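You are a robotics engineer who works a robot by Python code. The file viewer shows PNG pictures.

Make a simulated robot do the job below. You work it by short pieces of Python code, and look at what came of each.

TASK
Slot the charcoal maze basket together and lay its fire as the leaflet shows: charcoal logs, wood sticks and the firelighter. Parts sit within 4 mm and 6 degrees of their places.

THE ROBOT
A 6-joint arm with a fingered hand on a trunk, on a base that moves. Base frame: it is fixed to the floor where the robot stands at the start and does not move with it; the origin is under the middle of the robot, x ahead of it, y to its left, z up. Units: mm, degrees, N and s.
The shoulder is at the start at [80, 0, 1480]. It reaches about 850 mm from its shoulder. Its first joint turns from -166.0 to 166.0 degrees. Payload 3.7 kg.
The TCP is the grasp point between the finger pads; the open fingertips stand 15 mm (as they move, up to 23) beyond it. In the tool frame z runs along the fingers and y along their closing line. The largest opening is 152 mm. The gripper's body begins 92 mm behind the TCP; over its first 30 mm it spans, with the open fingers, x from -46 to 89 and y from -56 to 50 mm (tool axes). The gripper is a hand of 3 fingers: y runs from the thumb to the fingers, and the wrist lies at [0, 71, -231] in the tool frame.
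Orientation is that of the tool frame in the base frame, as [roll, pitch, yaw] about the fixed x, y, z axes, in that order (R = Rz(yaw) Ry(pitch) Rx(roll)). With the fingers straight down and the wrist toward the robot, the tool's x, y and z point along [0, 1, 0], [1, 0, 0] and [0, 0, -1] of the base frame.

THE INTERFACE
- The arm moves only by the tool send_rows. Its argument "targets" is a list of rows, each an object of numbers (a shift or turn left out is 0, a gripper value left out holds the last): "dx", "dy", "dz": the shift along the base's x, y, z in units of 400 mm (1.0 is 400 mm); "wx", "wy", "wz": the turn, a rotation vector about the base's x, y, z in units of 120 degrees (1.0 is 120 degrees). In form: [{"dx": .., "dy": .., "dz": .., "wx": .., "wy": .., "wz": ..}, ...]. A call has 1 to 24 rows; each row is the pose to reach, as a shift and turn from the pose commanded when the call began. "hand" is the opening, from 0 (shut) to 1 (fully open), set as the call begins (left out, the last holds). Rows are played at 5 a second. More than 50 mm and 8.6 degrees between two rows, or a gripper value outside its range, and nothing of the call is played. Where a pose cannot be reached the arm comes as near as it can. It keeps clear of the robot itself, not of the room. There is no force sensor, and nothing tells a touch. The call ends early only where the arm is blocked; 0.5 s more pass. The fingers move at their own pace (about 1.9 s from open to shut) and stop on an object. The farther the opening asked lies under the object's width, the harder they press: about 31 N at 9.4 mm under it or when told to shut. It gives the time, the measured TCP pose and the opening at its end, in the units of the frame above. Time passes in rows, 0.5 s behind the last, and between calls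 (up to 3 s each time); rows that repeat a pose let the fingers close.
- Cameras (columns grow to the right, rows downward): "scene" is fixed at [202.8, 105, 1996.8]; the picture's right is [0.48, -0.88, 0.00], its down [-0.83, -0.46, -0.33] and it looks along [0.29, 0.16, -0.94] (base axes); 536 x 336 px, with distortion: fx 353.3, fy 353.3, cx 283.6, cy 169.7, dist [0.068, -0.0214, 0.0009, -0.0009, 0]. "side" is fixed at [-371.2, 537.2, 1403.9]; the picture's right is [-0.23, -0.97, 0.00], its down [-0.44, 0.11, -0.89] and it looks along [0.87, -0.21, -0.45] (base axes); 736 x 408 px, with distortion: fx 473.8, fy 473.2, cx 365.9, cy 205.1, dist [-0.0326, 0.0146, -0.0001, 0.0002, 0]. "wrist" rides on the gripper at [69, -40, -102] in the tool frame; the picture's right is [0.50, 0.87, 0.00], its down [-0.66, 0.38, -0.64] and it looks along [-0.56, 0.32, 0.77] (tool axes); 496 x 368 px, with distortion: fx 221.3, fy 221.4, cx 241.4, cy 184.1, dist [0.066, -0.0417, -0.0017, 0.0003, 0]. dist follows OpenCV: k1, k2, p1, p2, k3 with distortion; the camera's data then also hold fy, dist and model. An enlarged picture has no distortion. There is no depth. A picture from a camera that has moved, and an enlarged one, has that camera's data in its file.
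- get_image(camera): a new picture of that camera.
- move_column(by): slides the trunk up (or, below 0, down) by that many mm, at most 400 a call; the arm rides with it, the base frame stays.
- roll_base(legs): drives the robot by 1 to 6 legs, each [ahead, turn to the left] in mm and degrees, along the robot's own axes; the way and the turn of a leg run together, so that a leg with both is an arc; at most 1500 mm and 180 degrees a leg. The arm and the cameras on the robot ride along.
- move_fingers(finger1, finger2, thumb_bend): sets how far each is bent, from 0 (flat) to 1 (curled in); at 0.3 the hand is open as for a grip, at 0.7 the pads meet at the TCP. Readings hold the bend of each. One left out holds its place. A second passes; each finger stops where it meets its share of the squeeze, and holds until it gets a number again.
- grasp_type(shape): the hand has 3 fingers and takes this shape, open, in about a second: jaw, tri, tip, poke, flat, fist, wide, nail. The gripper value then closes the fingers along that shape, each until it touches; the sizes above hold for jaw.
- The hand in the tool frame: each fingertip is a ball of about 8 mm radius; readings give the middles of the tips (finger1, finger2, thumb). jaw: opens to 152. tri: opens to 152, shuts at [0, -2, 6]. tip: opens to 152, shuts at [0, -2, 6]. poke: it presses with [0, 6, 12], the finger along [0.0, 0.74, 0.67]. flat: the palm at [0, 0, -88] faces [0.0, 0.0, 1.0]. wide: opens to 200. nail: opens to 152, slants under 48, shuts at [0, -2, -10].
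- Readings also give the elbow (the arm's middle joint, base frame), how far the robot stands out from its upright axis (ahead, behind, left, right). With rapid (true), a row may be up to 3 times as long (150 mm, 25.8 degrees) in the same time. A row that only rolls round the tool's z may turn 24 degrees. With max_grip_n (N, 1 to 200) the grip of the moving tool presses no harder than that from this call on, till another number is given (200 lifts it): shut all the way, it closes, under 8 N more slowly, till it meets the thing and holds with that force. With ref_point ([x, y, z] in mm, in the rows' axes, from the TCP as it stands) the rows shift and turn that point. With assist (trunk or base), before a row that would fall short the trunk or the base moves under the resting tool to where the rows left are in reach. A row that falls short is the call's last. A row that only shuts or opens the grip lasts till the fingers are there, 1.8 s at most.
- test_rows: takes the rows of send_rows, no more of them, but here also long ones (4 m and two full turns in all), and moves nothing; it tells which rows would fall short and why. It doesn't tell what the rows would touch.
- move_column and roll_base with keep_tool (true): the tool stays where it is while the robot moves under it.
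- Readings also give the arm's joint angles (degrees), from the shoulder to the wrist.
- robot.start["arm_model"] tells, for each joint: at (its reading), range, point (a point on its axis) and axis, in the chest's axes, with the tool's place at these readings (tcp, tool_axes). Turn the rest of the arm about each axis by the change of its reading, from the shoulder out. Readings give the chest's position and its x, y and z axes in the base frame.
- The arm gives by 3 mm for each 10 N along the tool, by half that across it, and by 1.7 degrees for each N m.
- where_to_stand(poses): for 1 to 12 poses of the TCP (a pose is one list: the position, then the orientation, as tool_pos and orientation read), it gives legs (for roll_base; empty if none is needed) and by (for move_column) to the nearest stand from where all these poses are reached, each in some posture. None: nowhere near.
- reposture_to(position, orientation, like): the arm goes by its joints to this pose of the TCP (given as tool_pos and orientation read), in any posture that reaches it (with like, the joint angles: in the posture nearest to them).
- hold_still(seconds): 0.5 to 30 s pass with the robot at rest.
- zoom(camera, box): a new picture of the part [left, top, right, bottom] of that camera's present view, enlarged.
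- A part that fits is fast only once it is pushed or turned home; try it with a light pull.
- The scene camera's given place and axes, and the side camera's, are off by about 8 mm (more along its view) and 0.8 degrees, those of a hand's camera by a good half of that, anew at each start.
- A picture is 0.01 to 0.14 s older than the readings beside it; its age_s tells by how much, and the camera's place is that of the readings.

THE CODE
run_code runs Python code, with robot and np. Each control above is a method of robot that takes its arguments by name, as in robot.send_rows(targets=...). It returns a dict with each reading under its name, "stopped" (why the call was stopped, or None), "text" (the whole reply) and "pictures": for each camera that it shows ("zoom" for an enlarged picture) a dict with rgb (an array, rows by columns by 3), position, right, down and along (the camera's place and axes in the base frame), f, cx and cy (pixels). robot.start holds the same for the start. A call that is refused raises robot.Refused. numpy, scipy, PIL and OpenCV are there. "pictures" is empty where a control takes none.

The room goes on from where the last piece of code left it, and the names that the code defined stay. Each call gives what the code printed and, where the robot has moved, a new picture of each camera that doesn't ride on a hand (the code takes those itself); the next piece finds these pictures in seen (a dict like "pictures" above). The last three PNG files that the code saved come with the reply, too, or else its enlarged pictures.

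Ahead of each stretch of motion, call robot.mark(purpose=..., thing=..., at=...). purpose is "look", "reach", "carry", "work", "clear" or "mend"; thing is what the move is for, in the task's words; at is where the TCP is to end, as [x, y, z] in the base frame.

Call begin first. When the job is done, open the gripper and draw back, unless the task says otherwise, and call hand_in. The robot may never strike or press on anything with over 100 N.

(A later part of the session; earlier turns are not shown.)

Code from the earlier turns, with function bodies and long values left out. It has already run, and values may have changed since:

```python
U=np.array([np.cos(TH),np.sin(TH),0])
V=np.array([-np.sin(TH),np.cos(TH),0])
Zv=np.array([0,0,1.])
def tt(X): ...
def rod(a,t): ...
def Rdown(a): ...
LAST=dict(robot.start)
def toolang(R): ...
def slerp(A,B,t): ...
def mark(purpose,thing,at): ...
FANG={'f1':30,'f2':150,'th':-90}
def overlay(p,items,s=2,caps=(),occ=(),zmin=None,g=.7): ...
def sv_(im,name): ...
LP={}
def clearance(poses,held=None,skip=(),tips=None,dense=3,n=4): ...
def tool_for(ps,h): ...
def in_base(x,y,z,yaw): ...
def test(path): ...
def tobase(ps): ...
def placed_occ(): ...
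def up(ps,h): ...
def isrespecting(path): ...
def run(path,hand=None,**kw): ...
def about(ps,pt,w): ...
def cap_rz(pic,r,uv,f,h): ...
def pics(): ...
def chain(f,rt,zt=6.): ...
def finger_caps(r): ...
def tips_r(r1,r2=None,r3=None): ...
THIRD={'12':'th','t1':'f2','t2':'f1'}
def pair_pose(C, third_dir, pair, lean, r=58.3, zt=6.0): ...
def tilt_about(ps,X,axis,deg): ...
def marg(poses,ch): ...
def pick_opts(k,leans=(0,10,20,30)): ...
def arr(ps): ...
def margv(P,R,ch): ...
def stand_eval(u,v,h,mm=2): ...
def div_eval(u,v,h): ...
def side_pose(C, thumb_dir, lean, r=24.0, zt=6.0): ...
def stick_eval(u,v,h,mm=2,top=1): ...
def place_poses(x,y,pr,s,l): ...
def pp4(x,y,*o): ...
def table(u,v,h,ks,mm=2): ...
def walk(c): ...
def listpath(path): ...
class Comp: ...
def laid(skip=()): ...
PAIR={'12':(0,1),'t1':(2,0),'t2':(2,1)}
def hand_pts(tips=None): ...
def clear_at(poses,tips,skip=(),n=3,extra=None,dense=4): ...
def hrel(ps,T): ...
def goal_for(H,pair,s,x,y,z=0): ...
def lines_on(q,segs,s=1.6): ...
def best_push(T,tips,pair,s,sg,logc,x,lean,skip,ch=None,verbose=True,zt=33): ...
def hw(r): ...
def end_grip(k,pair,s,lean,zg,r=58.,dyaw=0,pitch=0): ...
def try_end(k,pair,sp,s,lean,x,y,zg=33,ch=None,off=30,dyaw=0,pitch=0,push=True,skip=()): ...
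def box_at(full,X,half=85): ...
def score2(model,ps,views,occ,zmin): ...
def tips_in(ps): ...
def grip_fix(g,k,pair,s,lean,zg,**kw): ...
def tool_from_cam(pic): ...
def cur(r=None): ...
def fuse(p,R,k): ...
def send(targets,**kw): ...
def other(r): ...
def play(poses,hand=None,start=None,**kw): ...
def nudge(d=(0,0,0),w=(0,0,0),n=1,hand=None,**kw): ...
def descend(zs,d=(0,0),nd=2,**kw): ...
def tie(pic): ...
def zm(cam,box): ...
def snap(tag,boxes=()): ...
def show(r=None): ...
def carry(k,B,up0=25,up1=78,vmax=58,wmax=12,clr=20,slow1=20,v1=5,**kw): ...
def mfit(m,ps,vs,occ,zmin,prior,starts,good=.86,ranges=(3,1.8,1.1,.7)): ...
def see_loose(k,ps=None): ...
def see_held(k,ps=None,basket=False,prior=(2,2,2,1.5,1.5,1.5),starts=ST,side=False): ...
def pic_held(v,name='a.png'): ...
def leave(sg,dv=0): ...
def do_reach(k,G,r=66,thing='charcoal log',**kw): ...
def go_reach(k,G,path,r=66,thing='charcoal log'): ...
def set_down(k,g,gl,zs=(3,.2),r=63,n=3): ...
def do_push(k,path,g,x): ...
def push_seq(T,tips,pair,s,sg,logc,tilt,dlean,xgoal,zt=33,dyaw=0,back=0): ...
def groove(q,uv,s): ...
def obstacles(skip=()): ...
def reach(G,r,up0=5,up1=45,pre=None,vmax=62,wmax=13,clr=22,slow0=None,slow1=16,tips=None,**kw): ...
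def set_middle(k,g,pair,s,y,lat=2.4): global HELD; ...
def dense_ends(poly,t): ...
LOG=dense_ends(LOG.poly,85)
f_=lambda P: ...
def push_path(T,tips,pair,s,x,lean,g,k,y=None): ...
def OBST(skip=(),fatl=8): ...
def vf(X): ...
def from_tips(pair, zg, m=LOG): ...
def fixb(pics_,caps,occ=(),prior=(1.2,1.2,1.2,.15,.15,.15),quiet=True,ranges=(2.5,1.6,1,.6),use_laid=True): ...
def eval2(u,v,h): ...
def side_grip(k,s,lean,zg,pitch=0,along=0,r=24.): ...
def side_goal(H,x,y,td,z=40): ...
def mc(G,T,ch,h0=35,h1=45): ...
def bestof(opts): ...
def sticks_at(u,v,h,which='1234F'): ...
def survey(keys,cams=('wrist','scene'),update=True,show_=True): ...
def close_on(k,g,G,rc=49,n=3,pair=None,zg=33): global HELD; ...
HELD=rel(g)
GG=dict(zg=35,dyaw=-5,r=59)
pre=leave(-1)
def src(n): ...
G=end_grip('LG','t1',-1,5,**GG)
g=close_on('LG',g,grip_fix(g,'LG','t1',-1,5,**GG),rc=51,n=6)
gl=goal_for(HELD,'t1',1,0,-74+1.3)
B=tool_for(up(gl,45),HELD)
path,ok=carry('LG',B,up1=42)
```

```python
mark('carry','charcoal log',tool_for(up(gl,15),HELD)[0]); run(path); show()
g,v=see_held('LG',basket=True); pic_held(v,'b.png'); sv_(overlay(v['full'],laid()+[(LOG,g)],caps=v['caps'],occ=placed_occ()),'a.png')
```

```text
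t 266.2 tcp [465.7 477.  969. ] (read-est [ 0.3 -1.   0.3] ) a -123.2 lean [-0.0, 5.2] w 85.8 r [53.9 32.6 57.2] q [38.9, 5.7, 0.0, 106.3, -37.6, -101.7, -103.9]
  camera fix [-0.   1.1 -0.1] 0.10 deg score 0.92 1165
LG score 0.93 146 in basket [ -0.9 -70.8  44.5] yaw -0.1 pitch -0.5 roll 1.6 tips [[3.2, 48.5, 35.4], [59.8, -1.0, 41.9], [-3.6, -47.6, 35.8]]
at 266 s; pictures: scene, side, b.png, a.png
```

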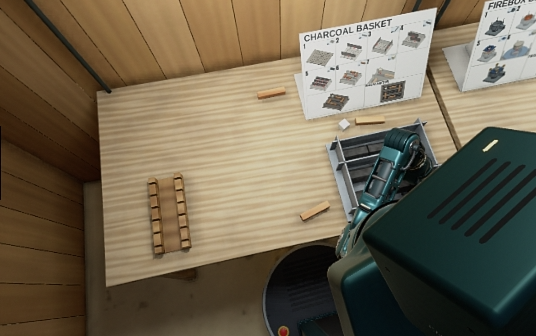

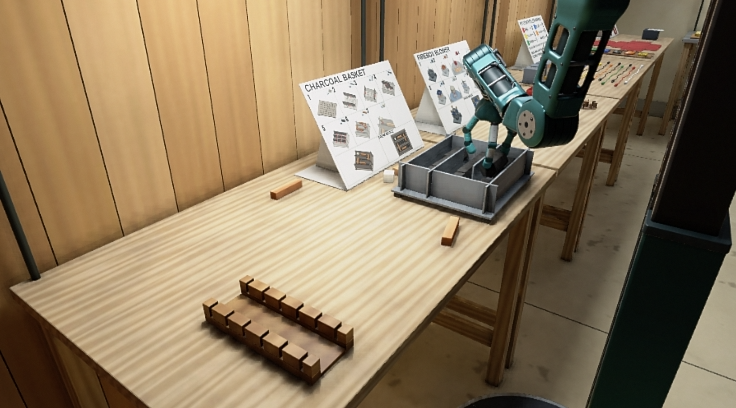

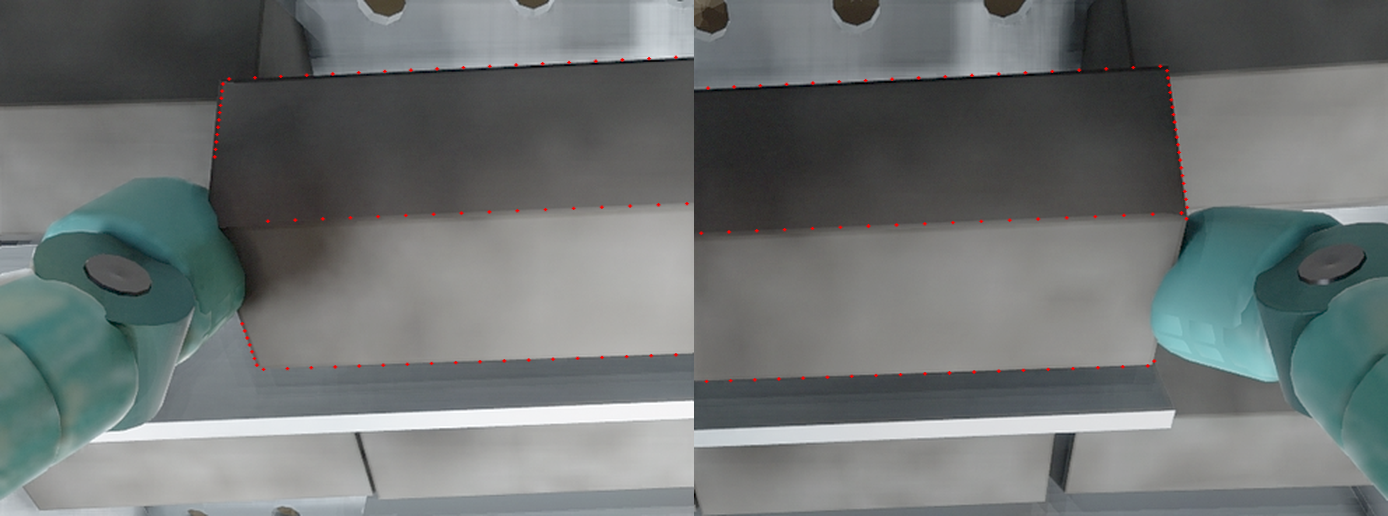

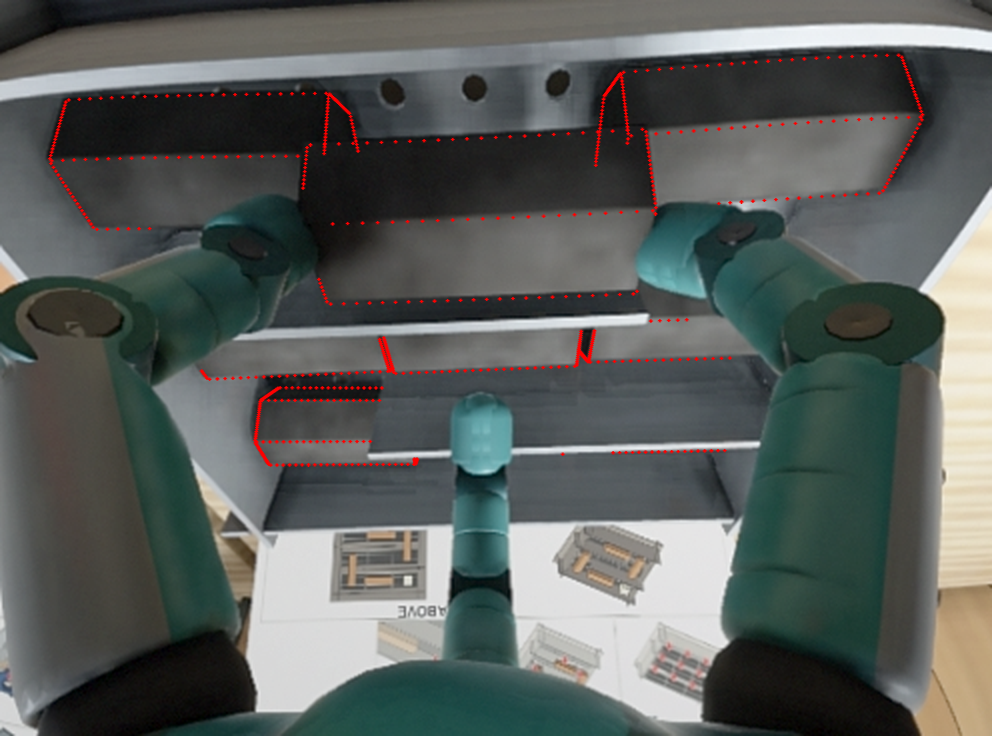

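```python
g=set_middle('LG',g,'t1',1,-74,lat=1.0)
```

```text
release height 14.6 [(0.5, 'LE', 'f1', 0.0), (0.6, 'LH', 'th', 0.0), (7.0, 'LA', 'f2', 0.0), (7.2, 'drear', 'f2', 0.0)]
t 269.2 tcp [466.1 477.4 938.2] (read-est [ 0.8 -1.2  0.4] ) a -123.2 lean [0.4, 3.6] w 108.6 r [63.5 60.9 62.2] q [38.0, 5.4, 0.0, 99.7, -38.6, -97.1, -99.9]
  camera fix [-0.   0.2 -0.2] 0.15 deg score 0.94 798
LG score 0.80 148 in basket [  1.3 -75.3   0.3] yaw -0.3 pitch 0.0 roll -0.0 tips [[0.8, 58.1, 48.7], [90.5, -1.6, 54.3], [-3.4, -51.0, 50.3]]
at 269 s; pictures: scene, side, a.png, b.png
```

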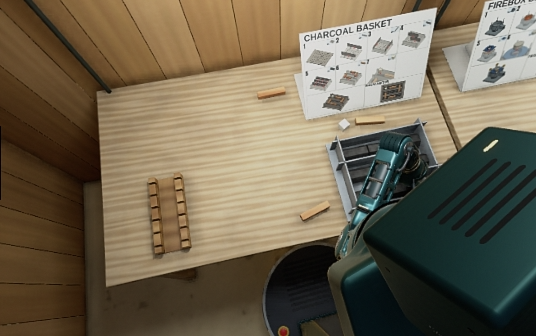

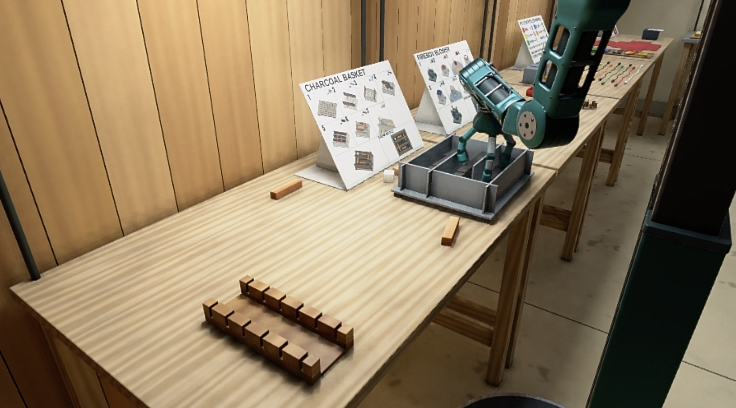

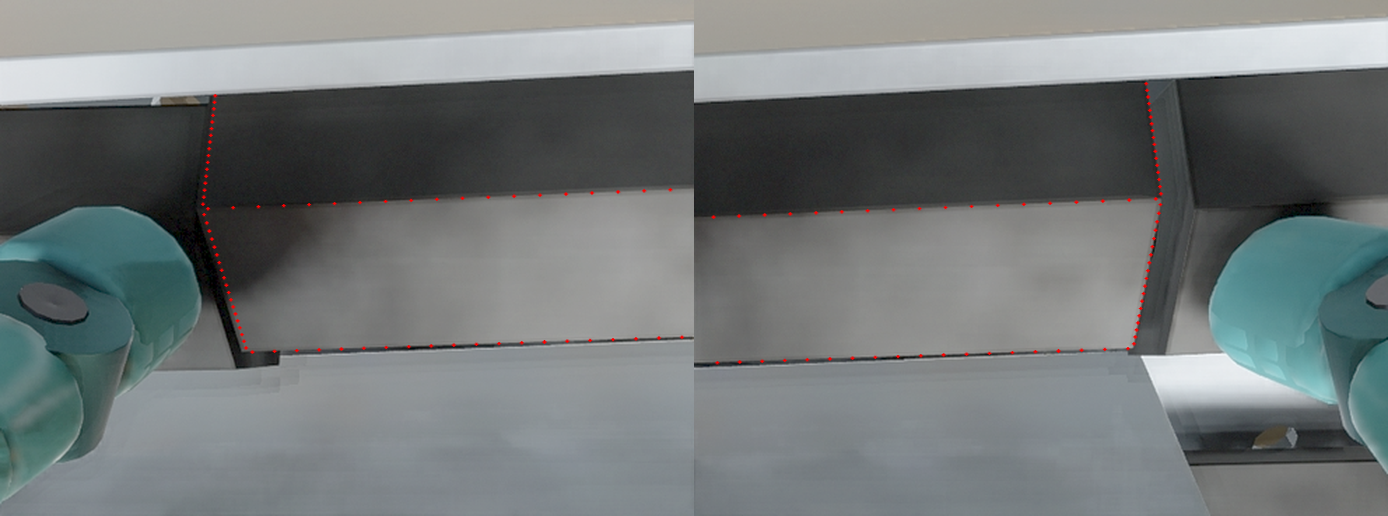

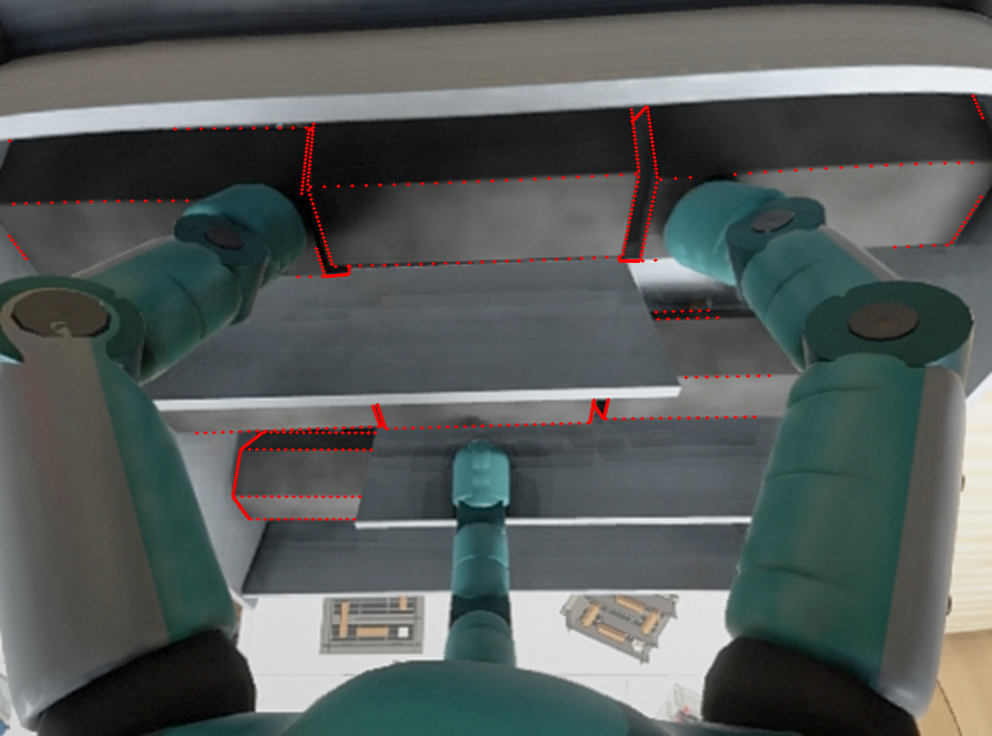

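```python
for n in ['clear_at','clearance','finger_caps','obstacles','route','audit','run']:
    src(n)
s_=survey(['LG','LH','LE','LF','LA','LD','LB','LC','LI'],cams=('wrist',),update=False,show_=False)
```

```text
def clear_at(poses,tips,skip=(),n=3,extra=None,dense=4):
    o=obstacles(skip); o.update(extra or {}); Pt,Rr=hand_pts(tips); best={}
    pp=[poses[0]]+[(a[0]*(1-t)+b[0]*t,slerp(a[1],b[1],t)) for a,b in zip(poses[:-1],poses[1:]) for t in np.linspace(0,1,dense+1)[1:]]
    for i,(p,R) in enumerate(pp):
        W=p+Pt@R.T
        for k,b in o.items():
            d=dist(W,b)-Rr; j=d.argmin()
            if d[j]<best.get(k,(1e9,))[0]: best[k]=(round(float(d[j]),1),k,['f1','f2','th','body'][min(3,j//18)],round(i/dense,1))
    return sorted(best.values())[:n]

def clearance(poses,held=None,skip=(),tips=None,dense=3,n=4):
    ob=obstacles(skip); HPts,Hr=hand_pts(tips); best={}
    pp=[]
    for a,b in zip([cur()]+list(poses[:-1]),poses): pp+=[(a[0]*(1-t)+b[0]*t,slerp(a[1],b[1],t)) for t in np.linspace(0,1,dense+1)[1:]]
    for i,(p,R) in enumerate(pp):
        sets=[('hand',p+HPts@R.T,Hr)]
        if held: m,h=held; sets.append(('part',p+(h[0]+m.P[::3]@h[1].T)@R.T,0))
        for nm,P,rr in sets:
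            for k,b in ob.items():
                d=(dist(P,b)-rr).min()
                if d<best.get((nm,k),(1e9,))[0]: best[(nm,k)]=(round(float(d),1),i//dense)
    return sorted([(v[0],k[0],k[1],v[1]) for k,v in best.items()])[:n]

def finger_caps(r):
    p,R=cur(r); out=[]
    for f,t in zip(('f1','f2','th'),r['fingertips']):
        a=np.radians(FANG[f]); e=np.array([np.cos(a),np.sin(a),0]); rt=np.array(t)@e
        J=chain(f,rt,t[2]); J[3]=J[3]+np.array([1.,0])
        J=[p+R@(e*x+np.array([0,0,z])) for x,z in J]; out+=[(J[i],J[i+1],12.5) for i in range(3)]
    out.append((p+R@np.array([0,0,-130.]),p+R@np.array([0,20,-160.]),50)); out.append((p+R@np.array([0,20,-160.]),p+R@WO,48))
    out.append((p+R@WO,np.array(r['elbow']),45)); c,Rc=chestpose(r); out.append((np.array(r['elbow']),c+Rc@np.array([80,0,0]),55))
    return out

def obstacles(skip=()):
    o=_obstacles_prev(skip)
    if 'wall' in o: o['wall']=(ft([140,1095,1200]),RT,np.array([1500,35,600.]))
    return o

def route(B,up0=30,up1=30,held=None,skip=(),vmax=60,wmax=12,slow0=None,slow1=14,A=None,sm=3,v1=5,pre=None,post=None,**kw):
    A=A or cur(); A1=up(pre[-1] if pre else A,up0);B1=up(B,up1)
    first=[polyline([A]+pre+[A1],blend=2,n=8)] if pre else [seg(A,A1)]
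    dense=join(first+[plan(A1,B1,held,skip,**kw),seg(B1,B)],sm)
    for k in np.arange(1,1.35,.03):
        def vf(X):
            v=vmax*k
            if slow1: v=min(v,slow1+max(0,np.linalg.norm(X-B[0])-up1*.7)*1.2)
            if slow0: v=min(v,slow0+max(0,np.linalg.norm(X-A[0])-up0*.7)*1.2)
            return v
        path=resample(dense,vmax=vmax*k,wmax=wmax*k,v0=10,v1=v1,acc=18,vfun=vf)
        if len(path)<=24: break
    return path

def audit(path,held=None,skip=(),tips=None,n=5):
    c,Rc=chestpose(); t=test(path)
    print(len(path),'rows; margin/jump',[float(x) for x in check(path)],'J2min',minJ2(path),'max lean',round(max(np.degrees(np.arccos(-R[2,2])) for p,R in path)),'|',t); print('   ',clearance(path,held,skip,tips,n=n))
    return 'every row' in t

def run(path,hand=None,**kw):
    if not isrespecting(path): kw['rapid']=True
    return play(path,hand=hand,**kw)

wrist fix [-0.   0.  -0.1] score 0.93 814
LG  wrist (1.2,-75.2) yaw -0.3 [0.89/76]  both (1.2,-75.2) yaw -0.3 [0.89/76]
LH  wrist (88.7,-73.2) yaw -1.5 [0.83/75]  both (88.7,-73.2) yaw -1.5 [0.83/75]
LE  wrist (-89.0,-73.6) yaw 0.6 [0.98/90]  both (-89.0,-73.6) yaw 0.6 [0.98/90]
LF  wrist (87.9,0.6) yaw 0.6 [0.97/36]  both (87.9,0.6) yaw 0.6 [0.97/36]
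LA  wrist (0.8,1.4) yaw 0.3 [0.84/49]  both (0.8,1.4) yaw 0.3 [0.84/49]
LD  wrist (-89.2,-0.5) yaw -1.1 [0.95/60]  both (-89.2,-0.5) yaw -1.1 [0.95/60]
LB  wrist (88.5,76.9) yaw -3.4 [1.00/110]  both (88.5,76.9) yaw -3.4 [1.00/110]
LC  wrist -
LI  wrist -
at 269 s; pictures: 982_zoom.png, 983_zoom.png, 984_zoom.png
```

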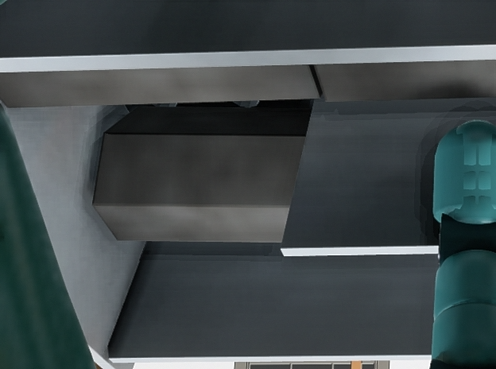

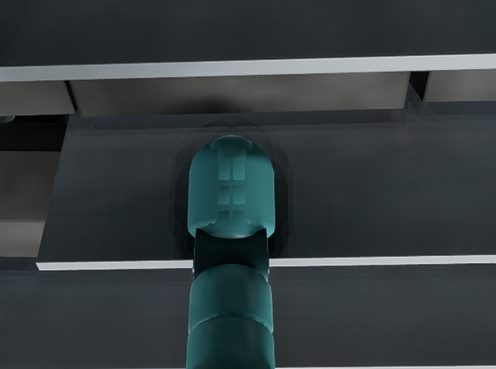

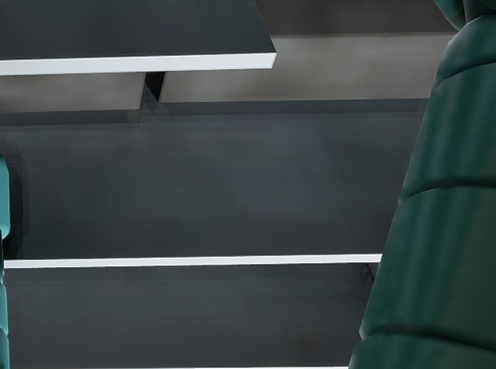

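```python
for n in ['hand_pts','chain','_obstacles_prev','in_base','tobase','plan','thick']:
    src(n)
for r in (20,30,40,47,55,62,66,75):
    print(r, np.round(chain('f1',r,6.),1).tolist(), np.round(chain('th',r,6.),1).tolist())
print(LOG.poly, LOG.t)
for k in ('LB','LC'): b=tobase(LP[k]); print(k,b[0].round(1),np.degrees(np.arctan2(b[1][1,1],b[1][0,1])).round(1))
```

```text
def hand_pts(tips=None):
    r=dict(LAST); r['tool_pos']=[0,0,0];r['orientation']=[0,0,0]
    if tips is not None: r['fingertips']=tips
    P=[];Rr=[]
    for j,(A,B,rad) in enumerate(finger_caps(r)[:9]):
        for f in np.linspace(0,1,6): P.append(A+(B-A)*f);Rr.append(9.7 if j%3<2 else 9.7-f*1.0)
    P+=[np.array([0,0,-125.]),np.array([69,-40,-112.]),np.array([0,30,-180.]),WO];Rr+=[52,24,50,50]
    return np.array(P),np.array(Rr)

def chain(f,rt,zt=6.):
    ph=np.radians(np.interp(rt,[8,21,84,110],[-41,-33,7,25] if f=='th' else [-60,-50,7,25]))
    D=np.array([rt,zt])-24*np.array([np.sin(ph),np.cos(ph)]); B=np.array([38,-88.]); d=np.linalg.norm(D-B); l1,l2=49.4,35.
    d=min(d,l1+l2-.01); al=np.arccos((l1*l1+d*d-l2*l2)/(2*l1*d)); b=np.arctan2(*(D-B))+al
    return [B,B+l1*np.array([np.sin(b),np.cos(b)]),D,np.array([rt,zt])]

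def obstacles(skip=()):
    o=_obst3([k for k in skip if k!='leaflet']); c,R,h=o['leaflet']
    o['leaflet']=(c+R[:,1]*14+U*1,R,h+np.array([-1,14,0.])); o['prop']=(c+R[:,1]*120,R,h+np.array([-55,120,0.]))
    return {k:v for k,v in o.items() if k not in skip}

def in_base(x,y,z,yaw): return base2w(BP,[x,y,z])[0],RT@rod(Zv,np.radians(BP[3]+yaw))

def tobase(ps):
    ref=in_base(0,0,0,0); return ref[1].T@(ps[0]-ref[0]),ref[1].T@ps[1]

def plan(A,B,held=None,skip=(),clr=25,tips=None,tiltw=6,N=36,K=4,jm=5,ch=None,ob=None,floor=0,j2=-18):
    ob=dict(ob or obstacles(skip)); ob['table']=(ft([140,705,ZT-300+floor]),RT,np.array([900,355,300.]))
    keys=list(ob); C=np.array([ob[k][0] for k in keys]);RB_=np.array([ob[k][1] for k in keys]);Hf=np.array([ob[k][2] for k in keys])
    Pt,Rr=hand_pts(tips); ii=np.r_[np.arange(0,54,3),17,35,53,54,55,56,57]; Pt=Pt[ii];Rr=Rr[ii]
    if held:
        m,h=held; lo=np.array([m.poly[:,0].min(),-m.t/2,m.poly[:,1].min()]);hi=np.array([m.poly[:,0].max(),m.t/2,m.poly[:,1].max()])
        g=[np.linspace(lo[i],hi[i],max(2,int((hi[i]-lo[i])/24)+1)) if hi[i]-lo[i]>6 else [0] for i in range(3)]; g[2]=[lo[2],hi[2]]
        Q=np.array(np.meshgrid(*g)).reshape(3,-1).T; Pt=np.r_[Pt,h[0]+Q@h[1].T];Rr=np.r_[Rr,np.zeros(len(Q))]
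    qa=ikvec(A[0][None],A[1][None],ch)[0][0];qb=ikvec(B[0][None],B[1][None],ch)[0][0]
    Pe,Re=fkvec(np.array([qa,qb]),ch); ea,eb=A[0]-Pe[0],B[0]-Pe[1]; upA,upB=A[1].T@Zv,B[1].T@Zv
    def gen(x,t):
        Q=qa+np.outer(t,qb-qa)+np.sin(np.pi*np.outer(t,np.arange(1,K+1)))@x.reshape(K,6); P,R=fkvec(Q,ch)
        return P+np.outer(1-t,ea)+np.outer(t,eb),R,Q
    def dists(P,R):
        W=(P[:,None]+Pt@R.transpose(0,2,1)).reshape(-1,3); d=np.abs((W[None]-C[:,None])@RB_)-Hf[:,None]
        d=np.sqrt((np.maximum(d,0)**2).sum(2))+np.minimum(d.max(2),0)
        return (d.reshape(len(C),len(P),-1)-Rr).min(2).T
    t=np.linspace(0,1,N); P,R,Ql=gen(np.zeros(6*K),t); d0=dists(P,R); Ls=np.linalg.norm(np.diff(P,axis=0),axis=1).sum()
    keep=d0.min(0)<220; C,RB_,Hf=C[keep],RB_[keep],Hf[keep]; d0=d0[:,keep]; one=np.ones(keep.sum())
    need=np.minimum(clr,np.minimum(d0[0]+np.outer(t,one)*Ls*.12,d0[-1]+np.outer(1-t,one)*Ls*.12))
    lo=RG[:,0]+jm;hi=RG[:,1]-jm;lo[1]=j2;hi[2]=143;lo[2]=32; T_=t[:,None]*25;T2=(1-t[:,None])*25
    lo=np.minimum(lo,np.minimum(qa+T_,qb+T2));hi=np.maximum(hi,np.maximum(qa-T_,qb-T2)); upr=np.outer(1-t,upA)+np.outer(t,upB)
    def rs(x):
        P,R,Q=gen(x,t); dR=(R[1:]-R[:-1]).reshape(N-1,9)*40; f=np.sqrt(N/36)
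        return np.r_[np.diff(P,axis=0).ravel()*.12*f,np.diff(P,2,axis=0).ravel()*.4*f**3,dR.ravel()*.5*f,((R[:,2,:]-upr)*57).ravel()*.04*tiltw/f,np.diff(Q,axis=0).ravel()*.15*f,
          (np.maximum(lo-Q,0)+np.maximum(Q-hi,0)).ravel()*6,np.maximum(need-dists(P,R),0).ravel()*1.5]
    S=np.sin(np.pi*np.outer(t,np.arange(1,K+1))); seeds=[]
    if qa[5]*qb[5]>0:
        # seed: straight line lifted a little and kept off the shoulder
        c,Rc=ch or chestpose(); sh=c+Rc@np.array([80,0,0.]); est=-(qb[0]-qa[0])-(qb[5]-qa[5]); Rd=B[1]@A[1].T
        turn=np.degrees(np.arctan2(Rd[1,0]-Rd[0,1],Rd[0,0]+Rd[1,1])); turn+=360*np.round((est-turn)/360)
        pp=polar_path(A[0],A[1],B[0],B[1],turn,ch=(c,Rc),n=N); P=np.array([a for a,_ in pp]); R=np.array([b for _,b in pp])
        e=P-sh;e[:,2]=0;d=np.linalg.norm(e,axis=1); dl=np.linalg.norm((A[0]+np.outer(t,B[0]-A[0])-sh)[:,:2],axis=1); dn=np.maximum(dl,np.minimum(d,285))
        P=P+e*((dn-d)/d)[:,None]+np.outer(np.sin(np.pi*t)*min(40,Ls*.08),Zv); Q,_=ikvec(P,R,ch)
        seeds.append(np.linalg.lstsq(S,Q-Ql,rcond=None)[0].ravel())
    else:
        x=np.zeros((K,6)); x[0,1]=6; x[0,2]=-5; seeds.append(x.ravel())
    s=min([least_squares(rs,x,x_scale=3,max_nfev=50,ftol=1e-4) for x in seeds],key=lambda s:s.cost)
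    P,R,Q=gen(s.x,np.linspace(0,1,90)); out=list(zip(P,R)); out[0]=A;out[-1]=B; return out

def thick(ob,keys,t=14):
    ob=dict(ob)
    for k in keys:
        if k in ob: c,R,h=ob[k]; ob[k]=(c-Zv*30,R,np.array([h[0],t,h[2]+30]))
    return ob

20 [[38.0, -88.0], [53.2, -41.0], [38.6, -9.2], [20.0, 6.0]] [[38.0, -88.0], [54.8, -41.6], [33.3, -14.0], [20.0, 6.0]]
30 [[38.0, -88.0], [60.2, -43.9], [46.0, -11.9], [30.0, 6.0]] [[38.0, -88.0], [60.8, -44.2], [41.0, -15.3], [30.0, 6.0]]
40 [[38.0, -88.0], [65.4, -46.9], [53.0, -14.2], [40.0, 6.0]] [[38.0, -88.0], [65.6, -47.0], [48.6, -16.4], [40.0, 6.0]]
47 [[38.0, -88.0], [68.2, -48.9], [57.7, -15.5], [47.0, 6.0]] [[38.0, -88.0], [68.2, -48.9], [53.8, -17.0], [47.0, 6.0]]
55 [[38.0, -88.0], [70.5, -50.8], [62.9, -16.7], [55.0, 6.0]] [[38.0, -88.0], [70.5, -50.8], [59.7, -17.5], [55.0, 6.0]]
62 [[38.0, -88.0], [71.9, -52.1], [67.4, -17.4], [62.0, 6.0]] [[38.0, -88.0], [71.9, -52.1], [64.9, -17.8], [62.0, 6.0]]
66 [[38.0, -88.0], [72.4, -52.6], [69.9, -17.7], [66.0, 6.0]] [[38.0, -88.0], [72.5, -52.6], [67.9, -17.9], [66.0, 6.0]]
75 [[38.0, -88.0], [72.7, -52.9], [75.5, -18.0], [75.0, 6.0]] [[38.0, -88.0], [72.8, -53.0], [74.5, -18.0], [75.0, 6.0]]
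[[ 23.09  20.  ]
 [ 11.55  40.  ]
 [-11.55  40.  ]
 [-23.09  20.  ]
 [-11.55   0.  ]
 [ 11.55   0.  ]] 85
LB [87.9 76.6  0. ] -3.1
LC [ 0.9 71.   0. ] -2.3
at 269 s; pictures: none, as the robot has not moved
```

```python
def bw(x,y,z): return in_base(x,y,z,0)[0]
def two_tips(A,B,ia,ib,lean,r=None):
    # tool pose with tip ia toward A and tip ib toward B (centred); lean raises the third finger
    d=np.linalg.norm(B-A); r=r or d/np.sqrt(3); T=np.array(tips_r(r)); ic=3-ia-ib
    ex=(T[ib]-T[ia]); ex/=np.linalg.norm(ex); ez=np.array([0,0,1.]); ey=np.cross(ez,ex)
    wx=(B-A)/d; wz=-Zv+wx*(wx@Zv); wz/=np.linalg.norm(wz); wy=np.cross(wz,wx)
    R=np.c_[wx,wy,wz]@np.c_[ex,ey,ez].T; m=(T[ia]+T[ib])/2; e=R@(T[ic]-m); e/=np.linalg.norm(e)
    R=rod(np.cross(e,Zv)/np.linalg.norm(np.cross(e,Zv)),np.radians(lean))@R
    return ((A+B)/2-R@m,R),r
def side_off(z,rb=7.7):
    return 11.55+np.sqrt(rb**2-(z-40)**2) if z>40+rb*.5 else 11.55+(40-z)*np.tan(np.pi/6)+rb/np.cos(np.pi/6)
def axis_y(k,x):
    b=tobase(LP[k]); return b[0][1]+(x-b[0][0])*b[1][1,1]/b[1][0,1]
res=[]
for ia,ib in((0,1),(1,0),(0,2),(2,0),(1,2),(2,1)):
  for xa,xb in((10,76),(16,72),(10,68)):
    for z in(43,44.6):
      for lean in(-14,-10,-6,-2,2,5,8):
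        A=bw(xa,axis_y('LC',xa)-side_off(z)-1.5,z); B=bw(xb,axis_y('LB',xb)+side_off(z)+1.5,z)
        T,r=two_tips(A,B,ia,ib,lean); c=clear_at([T,up(T,40)],tips_r(r),skip=['LB','LC'],n=3); m,q=marg([T,up(T,45)],None)
        res.append((c[0][0],round(m.min(),1),ia,ib,xa,xb,z,lean,round(r,1),round(toolang(T[1])),round(q[0,5]),c))
for ia,ib in((0,1),(1,0),(0,2),(2,0),(1,2),(2,1)):
    for x in sorted([x for x in res if x[2:4]==(ia,ib)],key=lambda x:-x[0])[:3]: print(x)
```

```text
(-6.6, np.float64(6.5), 0, 1, 10, 76, 44.6, -2, np.float64(46.1), -146, -72, [(-6.6, 'LF', 'th', 0.0), (-6.5, 'back', 'f2', 0.0), (1.3, 'drear', 'f1', 0.0)])
(-7.4, np.float64(9.6), 0, 1, 16, 72, 44.6, -6, np.float64(41.6), -141, -77, [(-7.4, 'LF', 'th', 0.0), (-7.4, 'back', 'f2', 0.0), (-1.8, 'drear', 'f1', 0.0)])
(-7.7, np.float64(5.8), 0, 1, 10, 76, 44.6, 2, np.float64(46.1), -146, -69, [(-7.7, 'back', 'f2', 0.0), (-1.7, 'LF', 'th', 0.0), (2.5, 'drear', 'f1', 0.0)])
(-3.0, np.float64(11.3), 1, 0, 10, 76, 44.6, -14, np.float64(46.1), 34, 106, [(-3.0, 'back', 'f1', 0.0), (-2.8, 'drear', 'f2', 0.0), (17.8, 'LA', 'f2', 0.0)])
(-4.1, np.float64(12.6), 1, 0, 10, 76, 44.6, -10, np.float64(46.1), 34, 104, [(-4.1, 'drear', 'f2', 0.0), (-1.6, 'back', 'f1', 0.0), (17.6, 'LA', 'f2', 0.0)])
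(-4.6, np.float64(12.3), 1, 0, 10, 68, 44.6, -14, np.float64(42.5), 38, 103, [(-4.6, 'drear', 'f2', 0.0), (-4.2, 'back', 'f1', 0.0), (17.5, 'LA', 'f2', 0.0)])
(-2.8, np.float64(9.9), 0, 2, 10, 76, 44.6, -14, np.float64(46.1), -86, -114, [(-2.8, 'drear', 'f1', 0.0), (-2.5, 'back', 'th', 0.0), (17.8, 'LA', 'f1', 0.0)])
(-4.1, np.float64(13.5), 0, 2, 10, 76, 44.6, -10, np.float64(46.1), -86, -116, [(-4.1, 'drear', 'f1', 0.0), (-1.0, 'back', 'th', 0.0), (17.6, 'LA', 'f1', 0.0)])
(-4.3, np.float64(10.2), 0, 2, 10, 76, 43, -14, np.float64(46.8), -85, -114, [(-4.3, 'back', 'th', 0.0), (-4.0, 'drear', 'f1', 0.0), (16.5, 'LA', 'f1', 0.0)])
(-6.6, np.float64(-4.6), 2, 0, 10, 76, 44.6, -2, np.float64(46.1), 94, 36, [(-6.6, 'LF', 'f2', 0.0), (-6.5, 'back', 'f1', 0.0), (1.5, 'drear', 'th', 0.0)])
(-7.4, np.float64(-4.8), 2, 0, 16, 72, 44.6, -6, np.float64(41.6), 99, 27, [(-7.4, 'LF', 'f2', 0.0), (-7.4, 'back', 'f1', 0.0), (-0.9, 'drear', 'th', 0.0)])
(-7.7, np.float64(-4.6), 2, 0, 10, 76, 44.6, 2, np.float64(46.1), 94, 39, [(-7.7, 'back', 'f1', 0.0), (-1.7, 'LF', 'f2', 0.0), (2.9, 'drear', 'th', 0.0)])
(-5.1, np.float64(11.1), 1, 2, 10, 76, 44.6, 2, np.float64(46.1), -26, 159, [(-5.1, 'back', 'th', 0.0), (-1.7, 'LF', 'f1', 0.0), (2.5, 'drear', 'f2', 0.0)])
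(-6.1, np.float64(10.2), 1, 2, 10, 76, 44.6, 5, np.float64(46.1), -26, 161, [(-6.1, 'back', 'th', 0.0), (2.0, 'LF', 'f1', 0.0), (3.4, 'drear', 'f2', 0.0)])
(-6.1, np.float64(17.8), 1, 2, 16, 72, 44.6, -2, np.float64(41.6), -21, 151, [(-6.1, 'LF', 'f1', 0.0), (-5.4, 'back', 'th', 0.0), (-0.4, 'drear', 'f2', 0.0)])
(-1.6, np.float64(-17.0), 2, 1, 10, 76, 44.6, -10, np.float64(46.1), 155, -3, [(-1.6, 'back', 'f2', 0.0), (-0.9, 'drear', 'th', 0.0), (17.8, 'LA', 'th', 0.0)])
(-2.4, np.float64(-14.2), 2, 1, 10, 76, 44.6, -6, np.float64(46.1), 154, -5, [(-2.4, 'drear', 'th', 0.0), (-0.1, 'back', 'f2', 0.0), (17.8, 'LA', 'th', 0.0)])
(-2.9, np.float64(-15.0), 2, 1, 10, 68, 44.6, -10, np.float64(42.5), 158, -6, [(-2.9, 'back', 'f2', 0.0), (-2.5, 'drear', 'th', 0.0), (17.8, 'LA', 'th', 0.0)])
at 269 s; pictures: none, as the robot has not moved
```

```python
def tip_pose(X,i,a,ly,lx,tips):
    # tip i at X; hand turned to a; palm leans by ly toward +v and by lx toward +u
    R=rod(V,np.radians(lx))@rod(U,np.radians(-ly))@Rdown(a); return X-R@np.array(tips[i]),R
tp=[list(t) for t in LAST['fingertips']]; print(tp)
for nm,k,x,sg in(('LC','LC',10,-1),('LB','LB',74,1)):
    res=[]
    for i in range(3):
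      for a in(-135,-120,-105,-90,-75):
        for ly in(-14,-9,-4,0,4,9,14):
          for lx in(-6,-3,0,3,6):
            X=bw(x,axis_y(k,x)+sg*(side_off(44.6)+2),44.6); T=tip_pose(X,i,a,ly,lx,tp); E=(T[0]-sg*V*5,T[1])
            c=clear_at([T,E],tp,skip=[k],n=3,dense=1)
            if c[0][0]<0: continue
            # the idle fingers must miss the pushed log too
            W=[tobase((E[0]+E[1]@np.array(t),E[1]))[0].round(0).tolist() for t in tp]
            m,q=marg([T,up(T,45)],None); res.append((c[0][0],round(float(m.min()),1),i,a,ly,lx,c,W))
    print(nm,len(res))
    for x_ in sorted([r for r in res if r[1]>3],key=lambda r:-r[0])[:12]: print(x_)
```

```text
[[55.1, 31.6, 6.6], [-52.8, 30.3, 7.2], [-0.8, -62.2, 5.7]]
LC 67
(3.6, 29.1, 1, -90, 4, -3, [(3.6, 'LG', 'f1', 0.0), (3.9, 'drear', 'f2', 0.0), (4.5, 'dfront', 'f1', 1.0)], [[8.0, -52.0, 53.0], [10.0, 56.0, 45.0], [102.0, 4.0, 55.0]])
(3.5, 30.0, 1, -90, 4, -6, [(3.5, 'LG', 'f1', 1.0), (3.9, 'drear', 'f2', 0.0), (4.5, 'dfront', 'f1', 1.0)], [[8.0, -52.0, 53.0], [10.0, 56.0, 45.0], [101.0, 4.0, 59.0]])
(2.9, 26.9, 1, -90, 9, -6, [(2.9, 'dfront', 'f1', 1.0), (3.9, 'drear', 'f2', 0.0), (12.9, 'LG', 'f1', 1.0)], [[7.0, -51.0, 62.0], [10.0, 56.0, 45.0], [101.0, 5.0, 64.0]])
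(2.9, 26.0, 1, -90, 9, -3, [(2.9, 'dfront', 'f1', 1.0), (3.9, 'drear', 'f2', 0.0), (10.5, 'LF', 'th', 1.0)], [[8.0, -51.0, 62.0], [10.0, 56.0, 45.0], [102.0, 5.0, 59.0]])
(2.9, 25.1, 1, -90, 9, 0, [(2.9, 'dfront', 'f1', 1.0), (3.9, 'drear', 'f2', 0.0), (5.6, 'LF', 'th', 0.0)], [[9.0, -51.0, 62.0], [10.0, 56.0, 45.0], [103.0, 5.0, 54.0]])
(2.8, 4.2, 0, -135, 4, -6, [(2.8, 'drear', 'f1', 0.0), (5.4, 'back', 'f2', 0.0), (9.8, 'LF', 'th', 0.0)], [[10.0, 56.0, 45.0], [87.0, 131.0, 47.0], [115.0, 29.0, 58.0]])
(2.2, 4.5, 0, -75, 14, -6, [(2.2, 'drear', 'f1', 0.0), (4.9, 'back', 'th', 0.0), (15.2, 'base', 'f2', 0.0)], [[10.0, 56.0, 45.0], [-14.0, 157.0, 16.0], [88.0, 132.0, 35.0]])
(2.2, 4.0, 0, -75, 14, -3, [(2.2, 'drear', 'f1', 0.0), (4.9, 'back', 'th', 0.0), (16.1, 'base', 'f2', 0.0)], [[10.0, 56.0, 45.0], [-15.0, 157.0, 17.0], [87.0, 132.0, 31.0]])
(2.2, 3.2, 0, -75, 14, 0, [(2.2, 'drear', 'f1', 0.0), (4.9, 'back', 'th', 0.0), (17.1, 'base', 'f2', 0.0)], [[10.0, 56.0, 45.0], [-17.0, 157.0, 19.0], [86.0, 132.0, 27.0]])
(2.0, 23.9, 2, -75, 4, 6, [(2.0, 'dfront', 'f1', 0.0), (2.6, 'drear', 'th', 0.0), (3.4, 'LI', 'f2', 1.0)], [[-65.0, -22.0, 57.0], [-93.0, 82.0, 52.0], [10.0, 56.0, 45.0]])
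(1.6, 6.1, 0, -120, 4, -6, [(1.6, 'drear', 'f1', 0.0), (7.1, 'right', 'th', 1.0), (8.2, 'LB', 'th', 0.0)], [[10.0, 56.0, 45.0], [66.0, 148.0, 43.0], [119.0, 58.0, 57.0]])
(1.6, 4.7, 0, -120, 4, -3, [(1.6, 'drear', 'f1', 0.0), (2.5, 'LB', 'th', 0.0), (5.6, 'right', 'th', 1.0)], [[10.0, 56.0, 45.0], [65.0, 148.0, 40.0], [119.0, 58.0, 51.0]])
LB 175
(4.4, 17.5, 2, -120, -14, 6, [(4.4, 'back', 'th', 0.0), (6.1, 'LC', 'f1', 1.0), (9.5, 'LI', 'f1', 0.0)], [[-35.0, 91.0, 55.0], [22.0, 181.0, 71.0], [74.0, 92.0, 45.0]])
(4.4, 12.1, 2, -120, -9, 6, [(4.4, 'back', 'th', 0.0), (6.2, 'LC', 'f1', 0.0), (9.6, 'LI', 'f1', 0.0)], [[-35.0, 91.0, 55.0], [22.0, 182.0, 63.0], [74.0, 92.0, 45.0]])
(4.4, 6.4, 2, -120, -4, 6, [(4.4, 'back', 'th', 0.0), (6.4, 'LC', 'f1', 1.0), (9.8, 'LI', 'f1', 1.0)], [[-35.0, 91.0, 55.0], [21.0, 183.0, 55.0], [74.0, 92.0, 45.0]])
(4.1, 16.7, 0, -75, -14, -6, [(4.1, 'back', 'f1', 0.0), (21.0, 'LC', 'f1', 1.0), (28.1, 'right', 'th', 1.0)], [[74.0, 92.0, 45.0], [45.0, 194.0, 66.0], [148.0, 168.0, 72.0]])
(4.1, 15.5, 0, -75, -14, -3, [(4.1, 'back', 'f1', 0.0), (21.0, 'LC', 'f1', 1.0), (27.6, 'right', 'th', 1.0)], [[74.0, 92.0, 45.0], [46.0, 194.0, 68.0], [149.0, 168.0, 68.0]])
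(4.1, 14.0, 0, -75, -14, 0, [(4.1, 'back', 'f1', 0.0), (20.9, 'LC', 'f1', 1.0), (27.3, 'right', 'th', 1.0)], [[74.0, 92.0, 45.0], [47.0, 194.0, 69.0], [150.0, 168.0, 64.0]])
(4.1, 12.3, 0, -75, -14, 3, [(4.1, 'back', 'f1', 0.0), (20.9, 'LC', 'f1', 1.0), (27.1, 'right', 'th', 1.0)], [[74.0, 92.0, 45.0], [49.0, 194.0, 71.0], [151.0, 168.0, 60.0]])
(4.1, 10.4, 0, -75, -14, 6, [(4.1, 'back', 'f1', 0.0), (20.9, 'LC', 'f1', 1.0), (27.1, 'right', 'th', 1.0)], [[74.0, 92.0, 45.0], [50.0, 194.0, 72.0], [152.0, 168.0, 56.0]])
(4.1, 12.0, 0, -75, -9, -6, [(4.1, 'back', 'f1', 0.0), (21.0, 'LC', 'f1', 1.0), (29.0, 'right', 'th', 1.0)], [[74.0, 92.0, 45.0], [46.0, 195.0, 57.0], [148.0, 169.0, 66.0]])
(4.1, 10.8, 0, -75, -9, -3, [(4.1, 'back', 'f1', 0.0), (21.0, 'LC', 'f1', 1.0), (28.7, 'right', 'th', 1.0)], [[74.0, 92.0, 45.0], [47.0, 195.0, 59.0], [149.0, 169.0, 62.0]])
(4.1, 9.4, 0, -75, -9, 0, [(4.1, 'back', 'f1', 0.0), (21.0, 'LC', 'f1', 1.0), (28.7, 'right', 'th', 1.0)], [[74.0, 92.0, 45.0], [47.0, 195.0, 60.0], [150.0, 169.0, 58.0]])
(4.1, 7.7, 0, -75, -9, 3, [(4.1, 'back', 'f1', 0.0), (21.0, 'LC', 'f1', 1.0), (28.8, 'right', 'th', 1.0)], [[74.0, 92.0, 45.0], [48.0, 195.0, 62.0], [151.0, 169.0, 54.0]])
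at 269 s; pictures: none, as the robot has not moved
```

```python
for r in(72,78):
  tp=tips_r(r)
  for nm,k,x,sg,ii,lys,lxs in(('LC','LC',10,-1,(1,),(4,6,8),(-2,0,2)),('LB','LB',74,1,(0,2),(-12,-8,-4),(-6,-3,3,6))):
    res=[]
    for i in ii:
      for a in(-125,-120,-115,-105,-90):
        for ly in lys:
          for lx in lxs:
            X=bw(x,axis_y(k,x)+sg*(side_off(44.6)+2),44.6); T=tip_pose(X,i,a,ly,lx,tp); E=(T[0]-sg*V*5,T[1])
            c=clear_at([up(T,45),T,E],tp,skip=[k],n=3,dense=4)
            if c[0][0]<0: continue
            W=[tobase((E[0]+E[1]@np.array(t),E[1]))[0].round(0).tolist() for t in tp]
            m,q=marg([T,up(T,45)],None); res.append((c[0][0],round(float(m.min()),1),i,a,ly,lx,c,W))
    print(r,nm,len(res))
    for x_ in sorted([r_ for r_ in res if r_[1]>3],key=lambda r:-(r[0]+.2*r[6][1][0]))[:6]: print(x_)
```

```text
72 LC 23
(4.0, 26.8, 1, -90, 8, -2, [(4.0, 'drear', 'f2', 1.0), (7.5, 'right', 'th', 2.0), (8.3, 'LF', 'th', 1.0)], [[9.0, -68.0, 62.0], [10.0, 56.0, 45.0], [118.0, -6.0, 57.0]])
(4.0, 28.1, 1, -90, 6, -2, [(4.0, 'drear', 'f2', 1.0), (6.2, 'LF', 'th', 2.0), (7.4, 'right', 'th', 2.0)], [[10.0, -68.0, 58.0], [10.0, 56.0, 45.0], [118.0, -6.0, 55.0]])
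(4.0, 26.2, 1, -90, 8, 0, [(4.0, 'drear', 'f2', 1.0), (4.6, 'LF', 'th', 2.0), (6.9, 'right', 'th', 1.0)], [[10.0, -68.0, 62.0], [10.0, 56.0, 45.0], [118.0, -6.0, 53.0]])
(4.0, 29.4, 1, -90, 4, -2, [(4.0, 'LF', 'th', 1.0), (4.0, 'drear', 'f2', 1.0), (4.3, 'LG', 'f1', 2.0)], [[10.0, -68.0, 53.0], [10.0, 56.0, 45.0], [118.0, -6.0, 53.0]])
(2.4, 27.4, 1, -90, 6, 0, [(2.4, 'LF', 'th', 2.0), (4.0, 'drear', 'f2', 1.0), (6.9, 'right', 'th', 2.0)], [[10.0, -68.0, 58.0], [10.0, 56.0, 45.0], [118.0, -6.0, 51.0]])
(1.9, 9.1, 1, -120, 6, -2, [(1.9, 'dfront', 'f1', 2.0), (4.1, 'drear', 'f2', 1.0), (4.7, 'LE', 'f1', 2.0)], [[-53.0, -51.0, 54.0], [10.0, 56.0, 45.0], [72.0, -51.0, 58.0]])
72 LB 75
(4.1, 8.9, 0, -90, -12, -6, [(4.1, 'back', 'f1', 1.0), (20.9, 'LC', 'f1', 2.0), (35.7, 'base', 'f1', 2.0)], [[74.0, 92.0, 45.0], [71.0, 214.0, 70.0], [180.0, 153.0, 69.0]])
(4.1, 7.4, 0, -90, -12, -3, [(4.1, 'back', 'f1', 1.0), (20.9, 'LC', 'f1', 2.0), (35.7, 'base', 'f1', 2.0)], [[74.0, 92.0, 45.0], [73.0, 214.0, 70.0], [181.0, 153.0, 63.0]])
(4.1, 3.7, 0, -90, -12, 3, [(4.1, 'back', 'f1', 1.0), (20.9, 'LC', 'f1', 2.0), (35.7, 'base', 'f1', 1.0)], [[74.0, 92.0, 45.0], [75.0, 214.0, 70.0], [183.0, 153.0, 52.0]])
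(4.1, 4.6, 0, -90, -8, -6, [(4.1, 'back', 'f1', 1.0), (20.9, 'LC', 'f1', 1.8), (35.7, 'base', 'f1', 1.0)], [[74.0, 92.0, 45.0], [72.0, 216.0, 62.0], [180.0, 154.0, 65.0]])
(4.1, 3.2, 0, -90, -8, -3, [(4.1, 'back', 'f1', 1.0), (20.9, 'LC', 'f1', 2.0), (35.8, 'base', 'f1', 2.0)], [[74.0, 92.0, 45.0], [73.0, 216.0, 62.0], [181.0, 154.0, 59.0]])
(3.9, 5.2, 0, -105, -12, -6, [(3.9, 'back', 'f1', 0.5), (20.7, 'LC', 'f1', 2.0), (35.7, 'base', 'f1', 2.0)], [[74.0, 92.0, 45.0], [103.0, 210.0, 73.0], [193.0, 124.0, 64.0]])
78 LC 27
(4.1, 7.5, 1, -120, 8, 0, [(4.1, 'drear', 'f2', 0.8), (9.9, 'dfront', 'th', 2.0), (11.5, 'LH', 'th', 1.0)], [[-58.0, -60.0, 61.0], [10.0, 56.0, 45.0], [78.0, -60.0, 61.0]])
(4.1, 8.0, 1, -120, 8, -2, [(4.1, 'drear', 'f2', 0.8), (9.5, 'LE', 'f1', 2.0), (9.9, 'dfront', 'f1', 2.0)], [[-58.0, -60.0, 59.0], [10.0, 56.0, 45.0], [77.0, -60.0, 63.0]])
(4.1, 7.1, 1, -120, 8, 2, [(4.1, 'drear', 'f2', 0.8), (9.1, 'LH', 'th', 1.0), (9.4, 'dfront', 'th', 2.0)], [[-57.0, -60.0, 63.0], [10.0, 56.0, 45.0], [78.0, -60.0, 59.0]])
(4.1, 4.1, 1, -125, 8, 0, [(4.1, 'drear', 'f2', 0.8), (8.7, 'dfront', 'f1', 2.0), (11.0, 'LE', 'f1', 2.0)], [[-67.0, -54.0, 60.0], [10.0, 56.0, 45.0], [67.0, -65.0, 62.0]])
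(4.1, 3.7, 1, -125, 8, 2, [(4.1, 'drear', 'f2', 0.8), (8.7, 'dfront', 'f1', 2.0), (10.3, 'LH', 'th', 2.0)], [[-67.0, -54.0, 63.0], [10.0, 56.0, 45.0], [68.0, -65.0, 60.0]])
(4.1, 4.6, 1, -125, 8, -2, [(4.1, 'drear', 'f2', 0.8), (8.2, 'LE', 'f1', 1.0), (9.0, 'dfront', 'f1', 2.0)], [[-68.0, -54.0, 57.0], [10.0, 56.0, 45.0], [66.0, -65.0, 64.0]])
78 LB 76
(4.1, 7.5, 0, -90, -12, -6, [(4.1, 'back', 'f1', 1.0), (20.9, 'LC', 'f1', 2.0), (35.7, 'base', 'f1', 2.0)], [[74.0, 92.0, 45.0], [71.0, 224.0, 73.0], [189.0, 158.0, 71.0]])
(4.1, 5.9, 0, -90, -12, -3, [(4.1, 'back', 'f1', 1.0), (20.9, 'LC', 'f1', 2.0), (35.7, 'base', 'f1', 2.0)], [[74.0, 92.0, 45.0], [73.0, 224.0, 73.0], [190.0, 158.0, 65.0]])
(4.1, 3.2, 0, -90, -8, -6, [(4.1, 'back', 'f1', 1.0), (20.9, 'LC', 'f1', 1.8), (35.7, 'base', 'f1', 1.0)], [[74.0, 92.0, 45.0], [72.0, 226.0, 63.0], [189.0, 159.0, 66.0]])
(3.9, 3.8, 0, -105, -12, -6, [(3.9, 'back', 'f1', 0.5), (20.7, 'LC', 'f1', 2.0), (35.7, 'base', 'f1', 2.0)], [[74.0, 92.0, 45.0], [106.0, 220.0, 75.0], [203.0, 126.0, 65.0]])
(3.7, 15.8, 2, -120, -12, 6, [(3.7, 'back', 'th', 0.5), (10.0, 'LI', 'f1', 1.0), (19.0, 'LC', 'f1', 2.0)], [[-60.0, 92.0, 59.0], [9.0, 207.0, 76.0], [74.0, 92.0, 45.0]])
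(3.7, 11.2, 2, -120, -8, 6, [(3.7, 'back', 'th', 0.5), (10.0, 'LI', 'f1', 1.2), (19.0, 'LC', 'f1', 2.0)], [[-60.0, 92.0, 59.0], [9.0, 208.0, 68.0], [74.0, 92.0, 45.0]])
at 269 s; pictures: none, as the robot has not moved
```

```python
tp=tips_r(78); zb=44.6
X=bw(10,axis_y('LC',10)-side_off(zb)-1.6,zb); T1=tip_pose(X,1,-121,8,0,tp)
p,R=cur(); A=up(T1,44)
path=[(p+Zv*7-V*.5,R),(p+Zv*22+(A[0]-p)*np.array([1,1,0])*.08,slerp(R,A[1],.25)),(p+(A[0]-p)*np.array([.5,.5,.9]),slerp(R,A[1],.6)),(p+(A[0]-p)*np.array([.9,.9,1]),slerp(R,A[1],.9)),A]
print(tt(A[0]-p).round(1),test(path),clearance(path,tips=LAST['fingertips'],n=5),isrespecting(path))
print(clear_at([A],tips_r(70),n=3))
```

```text
[ 9.  20.8 47.5] every row is in reach [(2.2, 'hand', 'LE', 0), (3.5, 'hand', 'LH', 0), (6.7, 'hand', 'LG', 0), (7.7, 'hand', 'drear', 0), (8.2, 'hand', 'LA', 0)] True
[(11.5, 'drear', 'f2', 0.0), (31.4, 'dfront', 'f1', 0.0), (41.0, 'LC', 'f2', 0.0)]
at 269 s; pictures: scene, side
```

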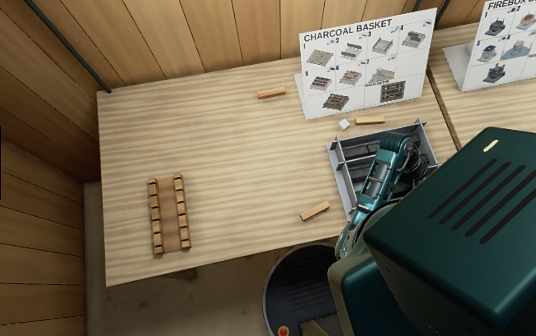

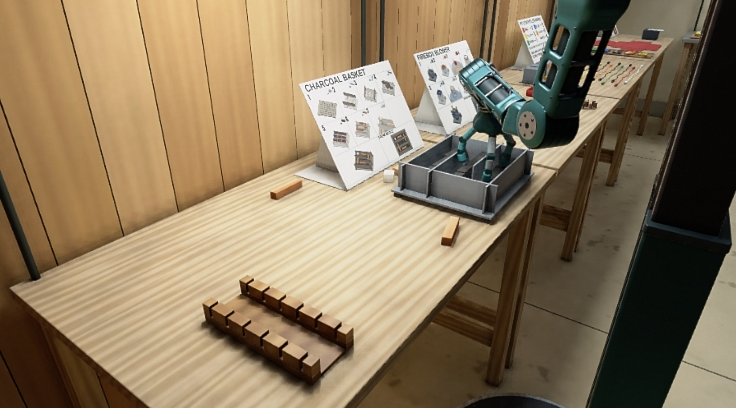

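```python
mark('mend','charcoal log',T1[0]); run(path); show()
s_=survey(['LB','LC','LI','LG'],cams=('wrist',),update=False,show_=False)
v=snap('x'); sv_(overlay(v['full'],laid(),caps=finger_caps(LAST),occ=placed_occ()),'a.png')
```

```text
t 270.7 tcp [475.1 498.2 985.6] (read-est [ 1.4 -2.2  1. ] ) a -121.2 lean [-0.0, -7.9] w 107.7 r [62.4 60.9 62.2] q [33.8, 16.3, 0.0, 93.6, -46.9, -107.9, -110.1]
wrist fix [ 1.1 -0.2  1. ] score 0.89 1035
LB  wrist (88.4,76.6) yaw -3.1 [0.77/166]  both (88.4,76.6) yaw -3.1 [0.77/166]
LC  wrist (0.5,71.0) yaw -2.3 [0.70/43]  both (0.5,71.0) yaw -2.3 [0.70/43]
LI  wrist (-88.8,72.5) yaw -0.4 [0.92/74]  both (-88.8,72.5) yaw -0.4 [0.92/74]
LG  wrist (1.9,-75.1) yaw -0.3 [0.90/210]  both (1.9,-75.1) yaw -0.3 [0.90/210]
at 271 s; pictures: scene, side, a.png
```

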